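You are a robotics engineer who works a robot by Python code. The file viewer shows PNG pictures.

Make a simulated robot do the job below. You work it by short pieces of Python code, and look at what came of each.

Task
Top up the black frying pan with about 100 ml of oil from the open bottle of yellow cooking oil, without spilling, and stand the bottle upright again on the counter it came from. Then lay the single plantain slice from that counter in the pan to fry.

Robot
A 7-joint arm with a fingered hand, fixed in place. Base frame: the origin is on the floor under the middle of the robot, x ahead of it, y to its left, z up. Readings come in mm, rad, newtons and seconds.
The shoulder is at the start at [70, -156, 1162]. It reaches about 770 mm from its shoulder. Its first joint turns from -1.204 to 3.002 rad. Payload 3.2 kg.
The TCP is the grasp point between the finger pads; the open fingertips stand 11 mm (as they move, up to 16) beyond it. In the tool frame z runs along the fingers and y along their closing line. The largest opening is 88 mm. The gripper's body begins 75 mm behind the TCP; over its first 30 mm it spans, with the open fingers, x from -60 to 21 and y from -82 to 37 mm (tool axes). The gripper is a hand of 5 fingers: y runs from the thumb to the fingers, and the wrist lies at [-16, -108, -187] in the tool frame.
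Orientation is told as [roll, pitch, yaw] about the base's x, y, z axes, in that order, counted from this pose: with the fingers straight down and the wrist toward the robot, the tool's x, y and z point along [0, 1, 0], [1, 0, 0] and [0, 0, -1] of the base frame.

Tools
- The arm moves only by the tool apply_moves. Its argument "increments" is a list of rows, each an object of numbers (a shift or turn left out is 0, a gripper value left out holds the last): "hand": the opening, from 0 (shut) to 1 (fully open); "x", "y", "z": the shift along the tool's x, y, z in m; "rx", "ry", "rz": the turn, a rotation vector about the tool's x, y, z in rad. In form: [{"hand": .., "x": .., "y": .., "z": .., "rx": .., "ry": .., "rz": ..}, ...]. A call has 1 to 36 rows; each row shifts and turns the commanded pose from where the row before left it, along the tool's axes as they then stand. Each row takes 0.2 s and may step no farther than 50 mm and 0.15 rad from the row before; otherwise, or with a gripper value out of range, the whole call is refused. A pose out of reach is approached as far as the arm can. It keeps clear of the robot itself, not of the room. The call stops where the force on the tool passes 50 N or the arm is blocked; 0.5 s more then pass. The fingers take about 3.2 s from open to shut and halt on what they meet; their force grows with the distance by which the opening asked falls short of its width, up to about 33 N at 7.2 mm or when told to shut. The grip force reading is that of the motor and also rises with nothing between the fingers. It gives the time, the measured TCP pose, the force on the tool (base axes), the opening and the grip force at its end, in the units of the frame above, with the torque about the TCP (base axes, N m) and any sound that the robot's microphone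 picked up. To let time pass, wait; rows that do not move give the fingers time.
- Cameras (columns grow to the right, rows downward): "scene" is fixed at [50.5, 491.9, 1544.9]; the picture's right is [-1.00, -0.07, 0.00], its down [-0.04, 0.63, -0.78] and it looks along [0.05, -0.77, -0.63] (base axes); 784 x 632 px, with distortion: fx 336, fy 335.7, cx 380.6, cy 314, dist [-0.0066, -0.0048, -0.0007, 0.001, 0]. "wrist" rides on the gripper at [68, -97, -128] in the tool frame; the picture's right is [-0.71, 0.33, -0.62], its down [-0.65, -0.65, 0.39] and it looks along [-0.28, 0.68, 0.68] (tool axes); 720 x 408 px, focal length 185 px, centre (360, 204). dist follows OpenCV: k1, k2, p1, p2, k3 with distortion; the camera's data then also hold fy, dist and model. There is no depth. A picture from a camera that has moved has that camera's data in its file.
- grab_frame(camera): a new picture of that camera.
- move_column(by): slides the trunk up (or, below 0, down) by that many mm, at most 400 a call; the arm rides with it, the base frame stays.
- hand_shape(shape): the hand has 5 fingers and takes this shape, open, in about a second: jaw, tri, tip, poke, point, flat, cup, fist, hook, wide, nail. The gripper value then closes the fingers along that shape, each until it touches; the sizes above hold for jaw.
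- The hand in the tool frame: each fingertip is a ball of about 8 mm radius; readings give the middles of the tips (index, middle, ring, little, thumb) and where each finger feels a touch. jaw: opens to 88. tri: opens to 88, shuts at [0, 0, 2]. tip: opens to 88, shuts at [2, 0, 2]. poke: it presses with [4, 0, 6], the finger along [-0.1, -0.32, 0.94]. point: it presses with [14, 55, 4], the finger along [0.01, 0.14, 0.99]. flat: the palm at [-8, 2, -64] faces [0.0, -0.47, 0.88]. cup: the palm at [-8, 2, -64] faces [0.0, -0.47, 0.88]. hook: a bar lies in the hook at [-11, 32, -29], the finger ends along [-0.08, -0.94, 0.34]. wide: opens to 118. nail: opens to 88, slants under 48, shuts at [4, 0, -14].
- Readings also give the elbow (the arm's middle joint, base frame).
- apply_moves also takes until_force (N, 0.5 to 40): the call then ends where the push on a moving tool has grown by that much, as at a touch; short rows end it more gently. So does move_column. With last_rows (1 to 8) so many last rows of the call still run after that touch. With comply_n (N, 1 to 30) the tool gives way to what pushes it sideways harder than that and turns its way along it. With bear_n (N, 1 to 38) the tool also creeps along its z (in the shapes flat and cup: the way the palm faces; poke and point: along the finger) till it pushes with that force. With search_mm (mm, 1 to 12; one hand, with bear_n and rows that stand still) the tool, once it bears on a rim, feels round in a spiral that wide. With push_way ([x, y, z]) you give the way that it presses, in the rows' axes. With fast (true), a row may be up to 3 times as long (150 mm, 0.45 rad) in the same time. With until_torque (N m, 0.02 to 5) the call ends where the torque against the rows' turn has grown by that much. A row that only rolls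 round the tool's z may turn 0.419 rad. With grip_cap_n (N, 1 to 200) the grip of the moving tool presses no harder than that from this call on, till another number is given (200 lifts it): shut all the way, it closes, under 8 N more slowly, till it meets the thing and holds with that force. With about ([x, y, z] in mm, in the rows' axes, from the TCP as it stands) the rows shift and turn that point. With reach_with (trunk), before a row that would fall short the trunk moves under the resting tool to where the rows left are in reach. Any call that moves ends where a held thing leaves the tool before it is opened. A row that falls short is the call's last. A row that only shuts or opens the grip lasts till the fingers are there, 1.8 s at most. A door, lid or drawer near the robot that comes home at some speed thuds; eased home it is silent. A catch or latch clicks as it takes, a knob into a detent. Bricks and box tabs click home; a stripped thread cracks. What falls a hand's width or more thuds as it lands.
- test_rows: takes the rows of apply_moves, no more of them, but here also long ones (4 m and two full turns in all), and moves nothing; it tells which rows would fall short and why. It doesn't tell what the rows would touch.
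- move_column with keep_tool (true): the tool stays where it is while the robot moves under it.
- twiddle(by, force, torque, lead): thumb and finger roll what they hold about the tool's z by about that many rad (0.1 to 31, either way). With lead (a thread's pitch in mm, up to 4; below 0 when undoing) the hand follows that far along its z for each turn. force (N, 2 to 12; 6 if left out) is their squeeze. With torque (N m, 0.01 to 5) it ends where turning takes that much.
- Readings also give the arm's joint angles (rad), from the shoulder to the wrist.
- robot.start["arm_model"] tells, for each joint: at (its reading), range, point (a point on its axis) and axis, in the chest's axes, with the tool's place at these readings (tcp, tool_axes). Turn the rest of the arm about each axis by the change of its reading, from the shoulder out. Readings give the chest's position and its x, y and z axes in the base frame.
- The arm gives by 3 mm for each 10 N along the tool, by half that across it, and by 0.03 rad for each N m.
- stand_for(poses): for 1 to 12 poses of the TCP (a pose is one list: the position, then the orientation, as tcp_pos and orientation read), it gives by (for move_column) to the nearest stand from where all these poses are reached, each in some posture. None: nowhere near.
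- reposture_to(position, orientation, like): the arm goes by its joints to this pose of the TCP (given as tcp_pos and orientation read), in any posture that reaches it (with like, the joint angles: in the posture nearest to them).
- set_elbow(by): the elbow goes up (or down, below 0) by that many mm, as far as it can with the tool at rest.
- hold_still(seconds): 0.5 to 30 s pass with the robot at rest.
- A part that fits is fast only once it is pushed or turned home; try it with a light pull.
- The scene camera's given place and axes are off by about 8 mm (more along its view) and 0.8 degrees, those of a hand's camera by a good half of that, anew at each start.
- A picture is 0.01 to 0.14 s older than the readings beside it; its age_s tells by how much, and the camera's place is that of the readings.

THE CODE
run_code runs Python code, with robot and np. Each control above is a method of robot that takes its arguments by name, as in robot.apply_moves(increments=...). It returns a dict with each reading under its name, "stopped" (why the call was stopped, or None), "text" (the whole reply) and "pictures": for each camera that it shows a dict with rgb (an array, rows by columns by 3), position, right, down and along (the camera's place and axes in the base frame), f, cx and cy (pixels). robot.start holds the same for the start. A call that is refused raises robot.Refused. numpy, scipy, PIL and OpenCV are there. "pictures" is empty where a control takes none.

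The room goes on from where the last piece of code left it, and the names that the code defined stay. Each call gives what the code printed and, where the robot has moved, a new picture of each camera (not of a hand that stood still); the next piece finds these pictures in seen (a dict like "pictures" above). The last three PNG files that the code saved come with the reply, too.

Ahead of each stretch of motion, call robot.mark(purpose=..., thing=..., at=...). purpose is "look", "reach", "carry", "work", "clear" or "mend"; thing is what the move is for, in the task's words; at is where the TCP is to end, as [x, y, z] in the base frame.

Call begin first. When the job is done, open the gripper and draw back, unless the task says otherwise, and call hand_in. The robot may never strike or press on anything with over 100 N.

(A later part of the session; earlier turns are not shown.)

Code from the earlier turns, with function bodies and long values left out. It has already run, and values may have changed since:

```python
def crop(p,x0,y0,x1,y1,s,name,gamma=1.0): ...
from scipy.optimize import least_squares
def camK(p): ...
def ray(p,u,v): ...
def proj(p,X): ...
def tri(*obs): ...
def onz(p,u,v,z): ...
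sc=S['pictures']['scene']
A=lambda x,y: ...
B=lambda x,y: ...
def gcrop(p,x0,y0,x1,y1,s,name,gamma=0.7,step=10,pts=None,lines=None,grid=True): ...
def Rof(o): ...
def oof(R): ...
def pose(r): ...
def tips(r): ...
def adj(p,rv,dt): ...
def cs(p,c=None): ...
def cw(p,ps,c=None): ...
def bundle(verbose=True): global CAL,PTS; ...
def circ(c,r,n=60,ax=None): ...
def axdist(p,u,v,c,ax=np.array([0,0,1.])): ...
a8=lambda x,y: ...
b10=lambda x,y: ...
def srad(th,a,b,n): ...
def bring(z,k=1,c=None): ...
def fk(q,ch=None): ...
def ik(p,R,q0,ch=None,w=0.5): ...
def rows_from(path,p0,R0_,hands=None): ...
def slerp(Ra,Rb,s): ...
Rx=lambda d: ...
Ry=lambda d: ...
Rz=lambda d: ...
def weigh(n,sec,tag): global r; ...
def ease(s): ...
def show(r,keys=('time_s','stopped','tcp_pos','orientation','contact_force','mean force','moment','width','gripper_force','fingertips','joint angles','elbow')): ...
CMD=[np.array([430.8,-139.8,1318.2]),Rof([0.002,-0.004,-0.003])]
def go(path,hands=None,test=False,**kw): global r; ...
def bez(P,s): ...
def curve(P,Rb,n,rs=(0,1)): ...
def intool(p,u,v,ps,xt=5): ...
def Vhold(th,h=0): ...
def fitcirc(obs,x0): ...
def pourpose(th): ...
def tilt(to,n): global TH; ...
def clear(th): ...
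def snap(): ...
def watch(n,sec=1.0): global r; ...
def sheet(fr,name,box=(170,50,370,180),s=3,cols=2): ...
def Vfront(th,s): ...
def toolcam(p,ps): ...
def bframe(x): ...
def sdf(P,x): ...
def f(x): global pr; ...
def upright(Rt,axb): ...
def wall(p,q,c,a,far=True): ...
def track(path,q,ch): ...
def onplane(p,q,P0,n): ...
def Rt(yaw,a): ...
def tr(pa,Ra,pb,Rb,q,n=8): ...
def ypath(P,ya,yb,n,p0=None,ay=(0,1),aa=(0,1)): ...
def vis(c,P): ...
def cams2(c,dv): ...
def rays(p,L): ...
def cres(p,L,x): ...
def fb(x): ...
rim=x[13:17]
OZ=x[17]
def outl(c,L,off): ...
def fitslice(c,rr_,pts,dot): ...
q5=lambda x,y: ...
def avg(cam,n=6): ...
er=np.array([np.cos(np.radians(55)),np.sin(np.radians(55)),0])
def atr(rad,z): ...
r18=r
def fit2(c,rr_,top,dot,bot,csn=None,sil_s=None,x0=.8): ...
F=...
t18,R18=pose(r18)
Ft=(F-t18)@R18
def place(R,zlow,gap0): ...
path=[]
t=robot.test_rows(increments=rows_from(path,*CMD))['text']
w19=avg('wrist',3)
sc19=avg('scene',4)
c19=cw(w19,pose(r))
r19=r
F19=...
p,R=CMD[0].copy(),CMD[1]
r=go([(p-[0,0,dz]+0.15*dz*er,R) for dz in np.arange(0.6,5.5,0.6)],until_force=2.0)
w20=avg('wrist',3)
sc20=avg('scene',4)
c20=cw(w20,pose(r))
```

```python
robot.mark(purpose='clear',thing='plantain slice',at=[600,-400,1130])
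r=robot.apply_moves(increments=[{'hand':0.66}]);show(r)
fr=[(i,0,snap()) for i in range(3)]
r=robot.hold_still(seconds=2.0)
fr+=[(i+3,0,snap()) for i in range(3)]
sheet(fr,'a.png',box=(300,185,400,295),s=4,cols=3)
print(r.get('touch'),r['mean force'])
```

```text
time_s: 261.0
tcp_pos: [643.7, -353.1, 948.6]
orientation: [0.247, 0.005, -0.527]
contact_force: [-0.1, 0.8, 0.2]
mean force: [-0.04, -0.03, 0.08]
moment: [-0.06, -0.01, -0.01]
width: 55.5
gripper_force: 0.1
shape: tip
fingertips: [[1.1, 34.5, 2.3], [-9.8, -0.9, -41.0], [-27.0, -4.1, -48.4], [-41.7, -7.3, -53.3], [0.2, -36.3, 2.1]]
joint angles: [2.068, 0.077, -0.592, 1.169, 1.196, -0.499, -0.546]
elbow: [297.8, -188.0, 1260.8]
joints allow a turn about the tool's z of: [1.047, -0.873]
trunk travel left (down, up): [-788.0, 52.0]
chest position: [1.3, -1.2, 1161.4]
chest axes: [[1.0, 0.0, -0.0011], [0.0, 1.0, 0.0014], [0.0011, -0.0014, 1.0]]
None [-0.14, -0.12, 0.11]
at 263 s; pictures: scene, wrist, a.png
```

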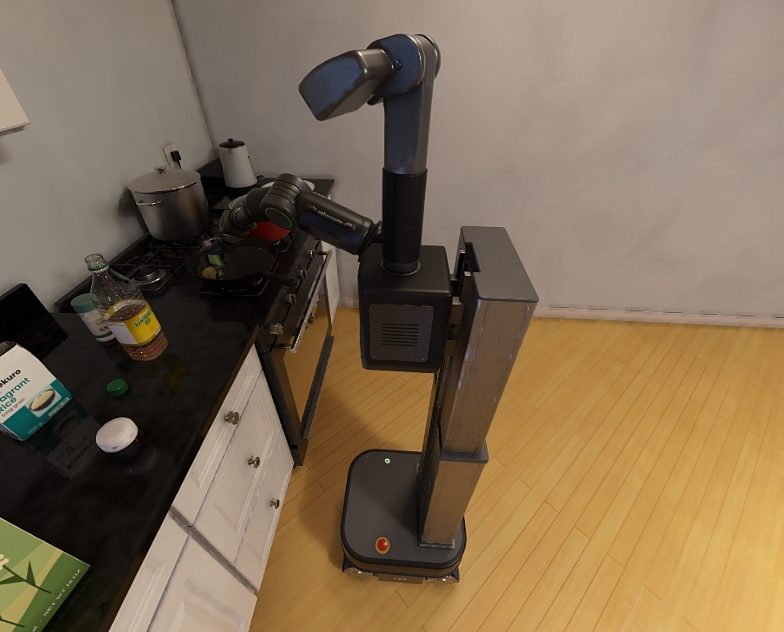

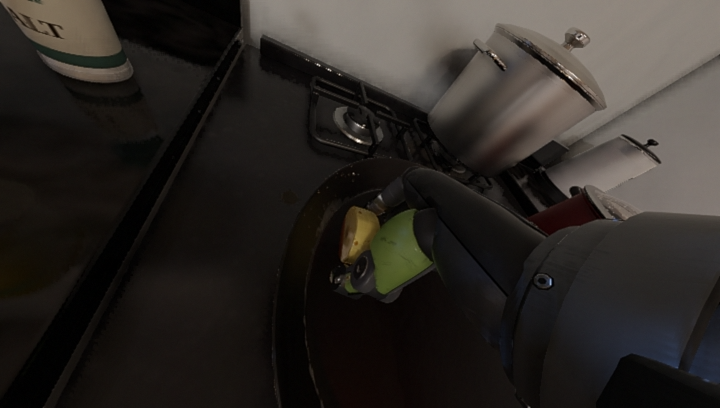

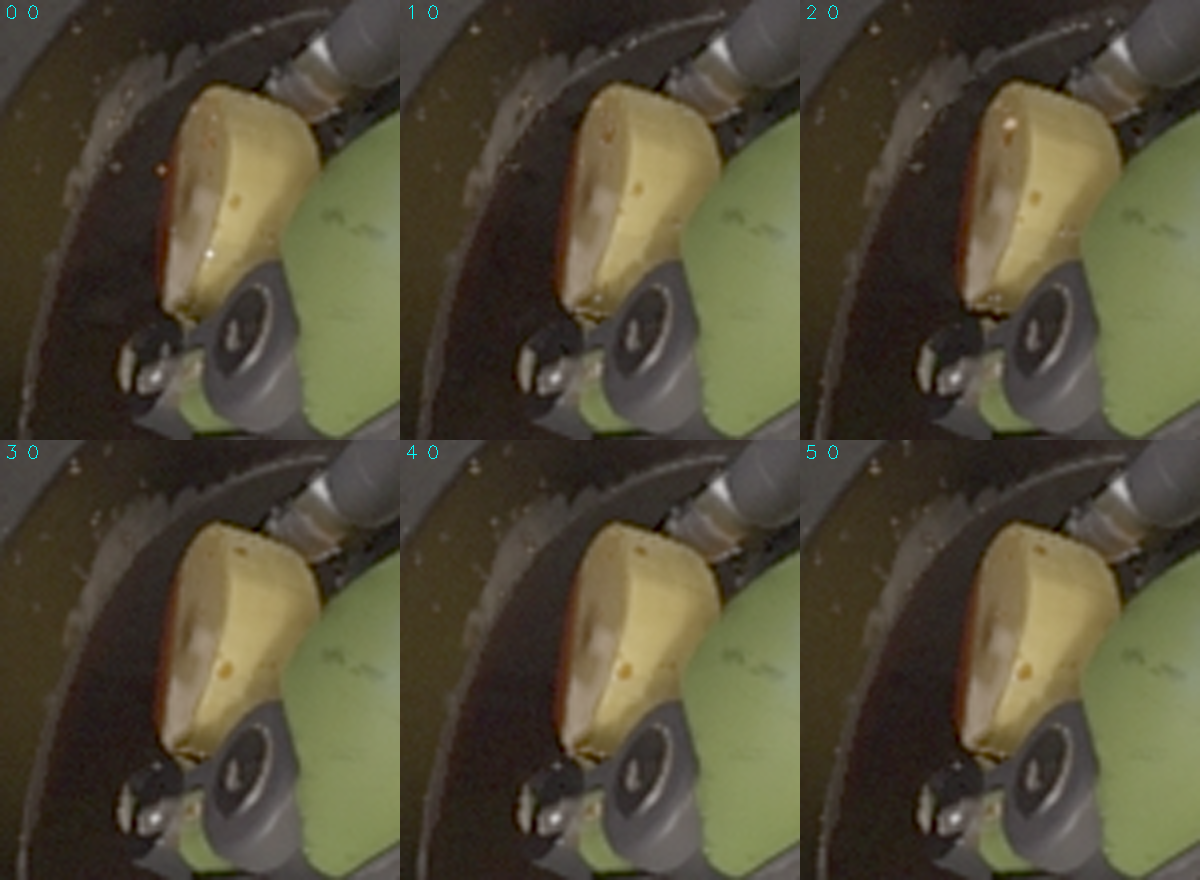

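```python
p,R=CMD[0].copy(),CMD[1];nn=np.array([.5,.866,0])
path=curve([p+5*nn+[0,0,10],p+6*nn+[0,0,45],p-2*nn+[0,0,66]],R,14)
t=robot.test_rows(increments=rows_from(path,*CMD))['text'];print(t);assert t.startswith('every')
robot.mark(purpose='clear',thing='plantain slice',at=[560,-380,1210])
r=go(path,hands=[0.74]*9+[1.0]*5);print(r['tcp_pos'],r['stopped'])
r=robot.hold_still(seconds=3.0)
w=avg('wrist',2);gcrop(w,120,60,480,408,3,'a.png',gamma=0.5,grid=False)
gcrop(avg('scene',3),130,200,310,340,6,'b.png',gamma=0.5,grid=False)
```

```text
every row is in reach
fingertips at the last pose, as now bent (base frame): [[675.0, -371.0, 1013.0], [633.0, -371.0, 1052.0], [621.0, -386.0, 1053.0], [611.0, -398.0, 1056.0], [611.0, -335.0, 1013.0]]
[643.9, -353.7, 1015.1] None
at 279 s; pictures: scene, wrist, a.png, b.png
```

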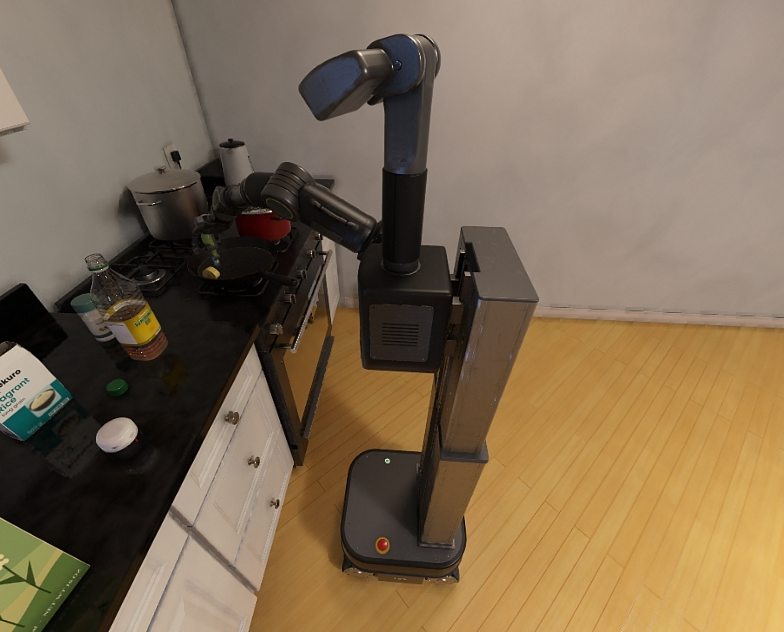

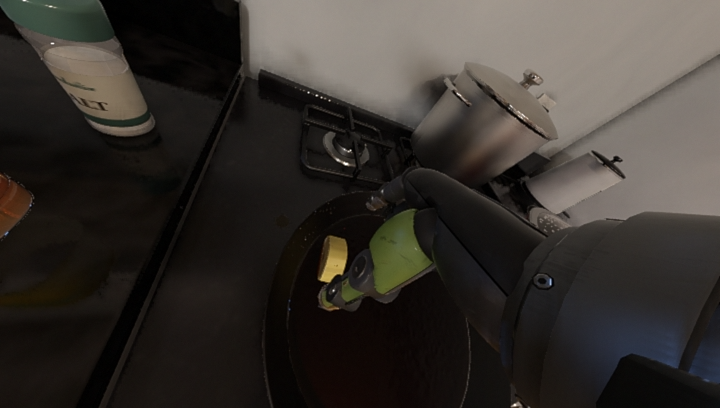

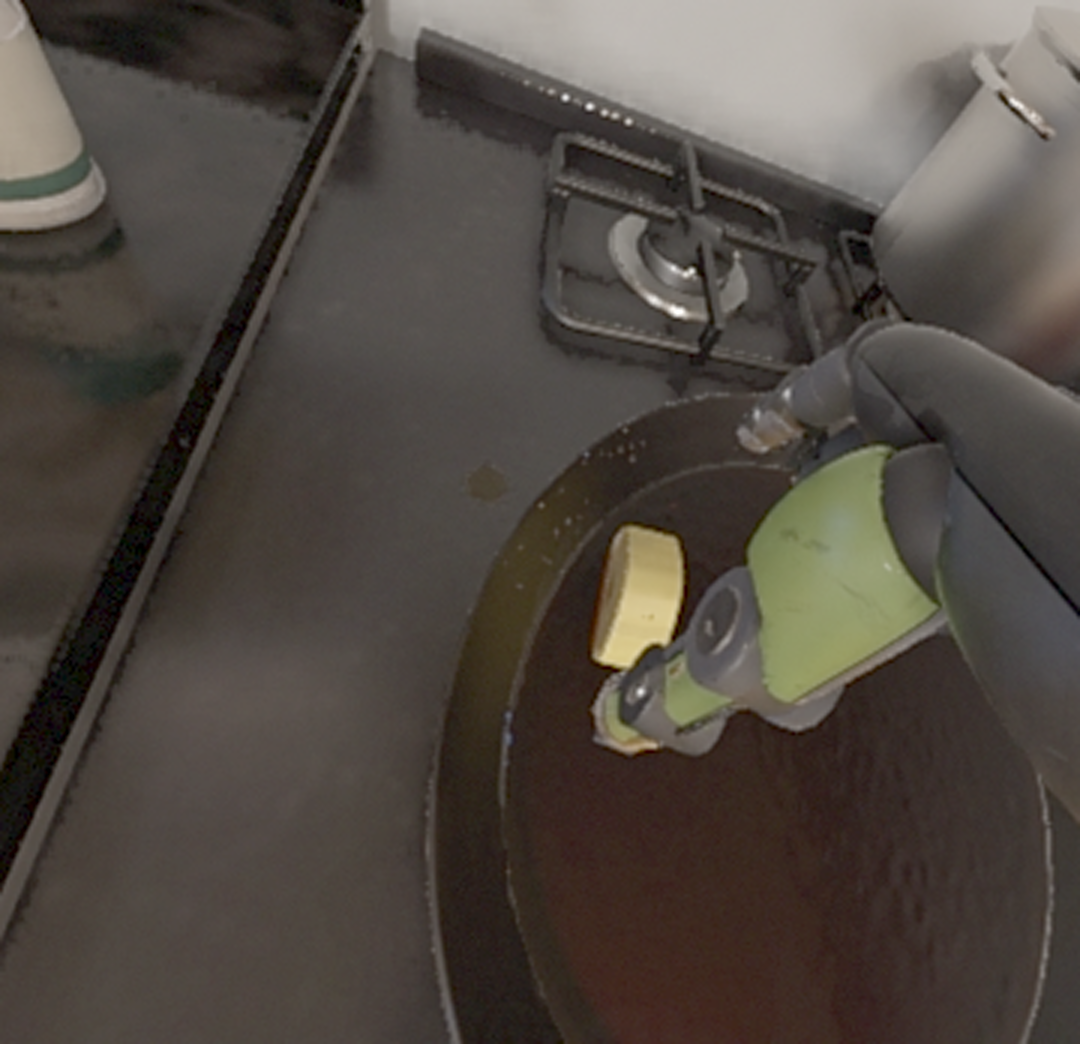

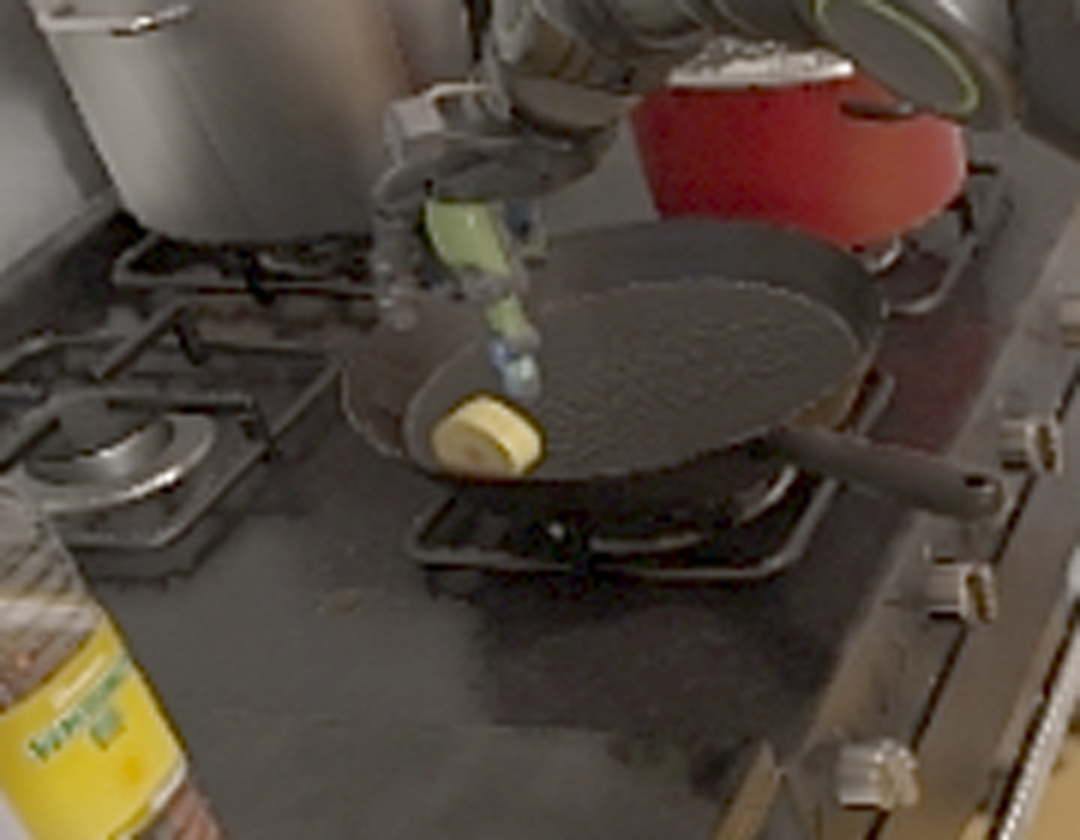

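```python
path=curve([[620,-365,1120],[550,-375,1210]],Rt(-30,-14),16)
t=robot.test_rows(increments=rows_from(path,*CMD))['text'];print(t);assert t.startswith('every')
robot.mark(purpose='clear',thing='plantain slice',at=[550,-375,1210])
r=go(path);show(r)
sf=avg('scene',3);wf=avg('wrist',2)
crop(np.hstack([sc['rgb'][130:470,0:340],sf['rgb'][130:470,0:340]]),0,0,680,340,2,'a.png',0.6)
gcrop(wf,130,120,470,408,3,'b.png',gamma=0.5,grid=False)
```

```text
every row is in reach
fingertips at the last pose, as now bent (base frame): [[592.0, -399.0, 1212.0], [540.0, -392.0, 1247.0], [528.0, -406.0, 1248.0], [518.0, -418.0, 1251.0], [506.0, -349.0, 1207.0]]
time_s: 286.4
tcp_pos: [550.8, -374.9, 1209.4]
orientation: [0.247, 0.003, -0.527]
contact_force: [1.1, 0.3, 0.8]
moment: [0.0, 0.03, 0.0]
width: 84.8
gripper_force: 0.1
shape: tip
fingertips: [[1.0, 48.3, -2.0], [-9.8, -0.9, -41.0], [-28.2, -3.5, -46.9], [-41.7, -7.3, -53.3], [-0.6, -52.4, 1.9]]
joint angles: [2.599, -0.091, -0.923, 1.306, 0.923, -1.019, -0.358]
elbow: [212.3, -156.1, 1369.5]
joints allow a turn about the tool's z of: [1.222, -1.222]
trunk travel left (down, up): [-788.0, 52.0]
chest position: [0.8, -1.2, 1161.5]
chest axes: [[1.0, 0.0, -0.0007], [0.0, 1.0, 0.0014], [0.0007, -0.0014, 1.0]]
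at 287 s; pictures: scene, wrist, a.png, b.png
```

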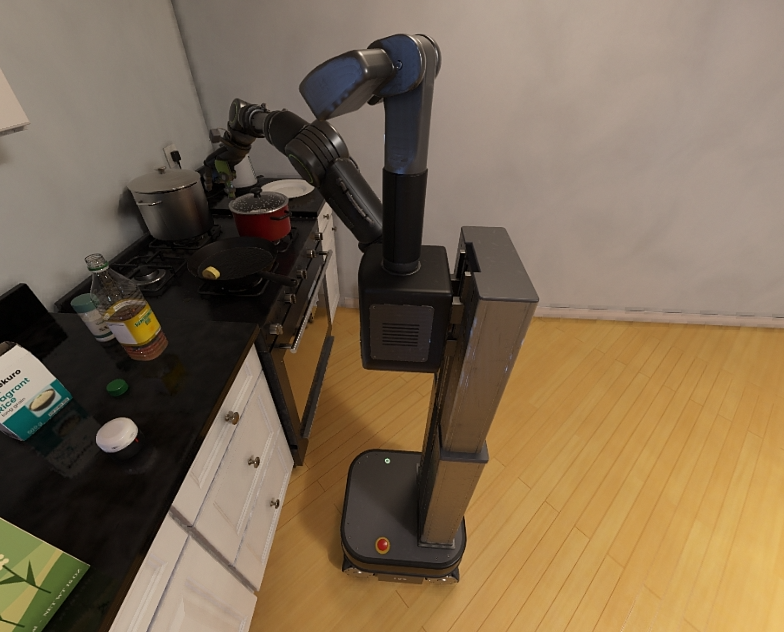

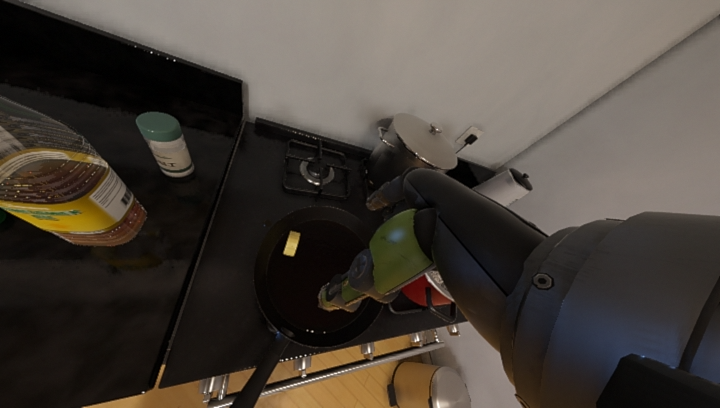

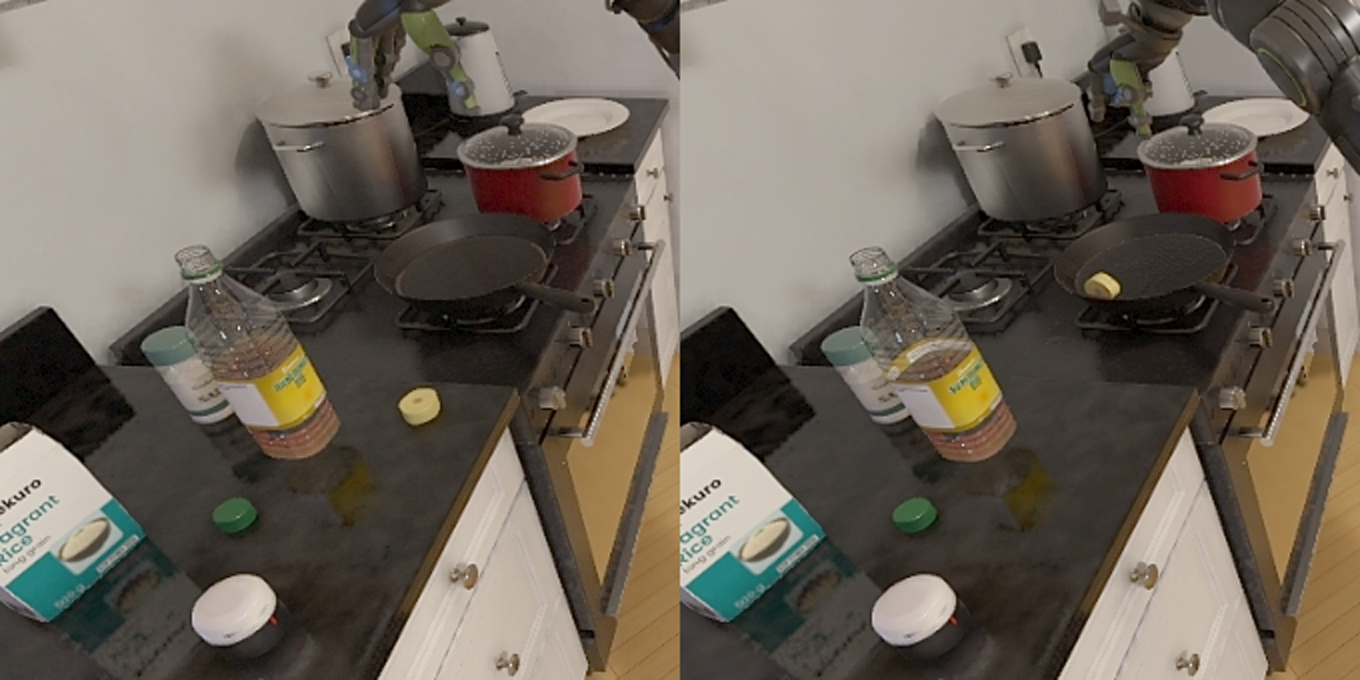

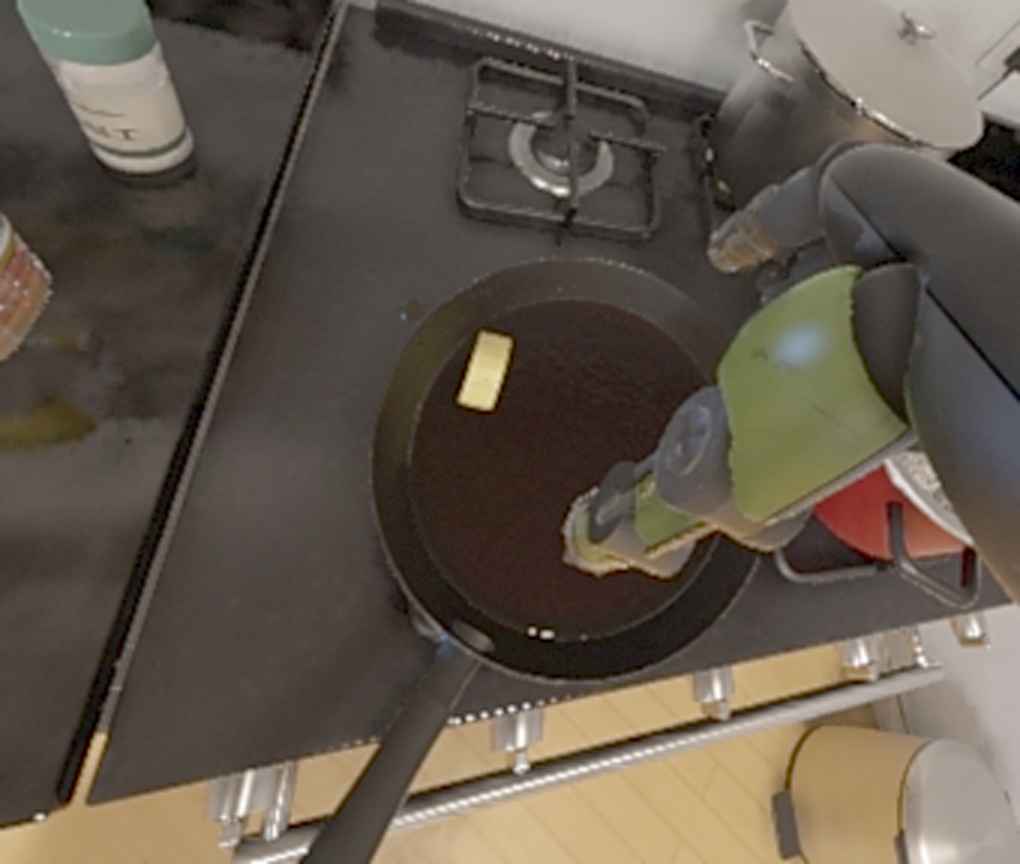

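Request:
hand_in()

```text
Handed in.
```

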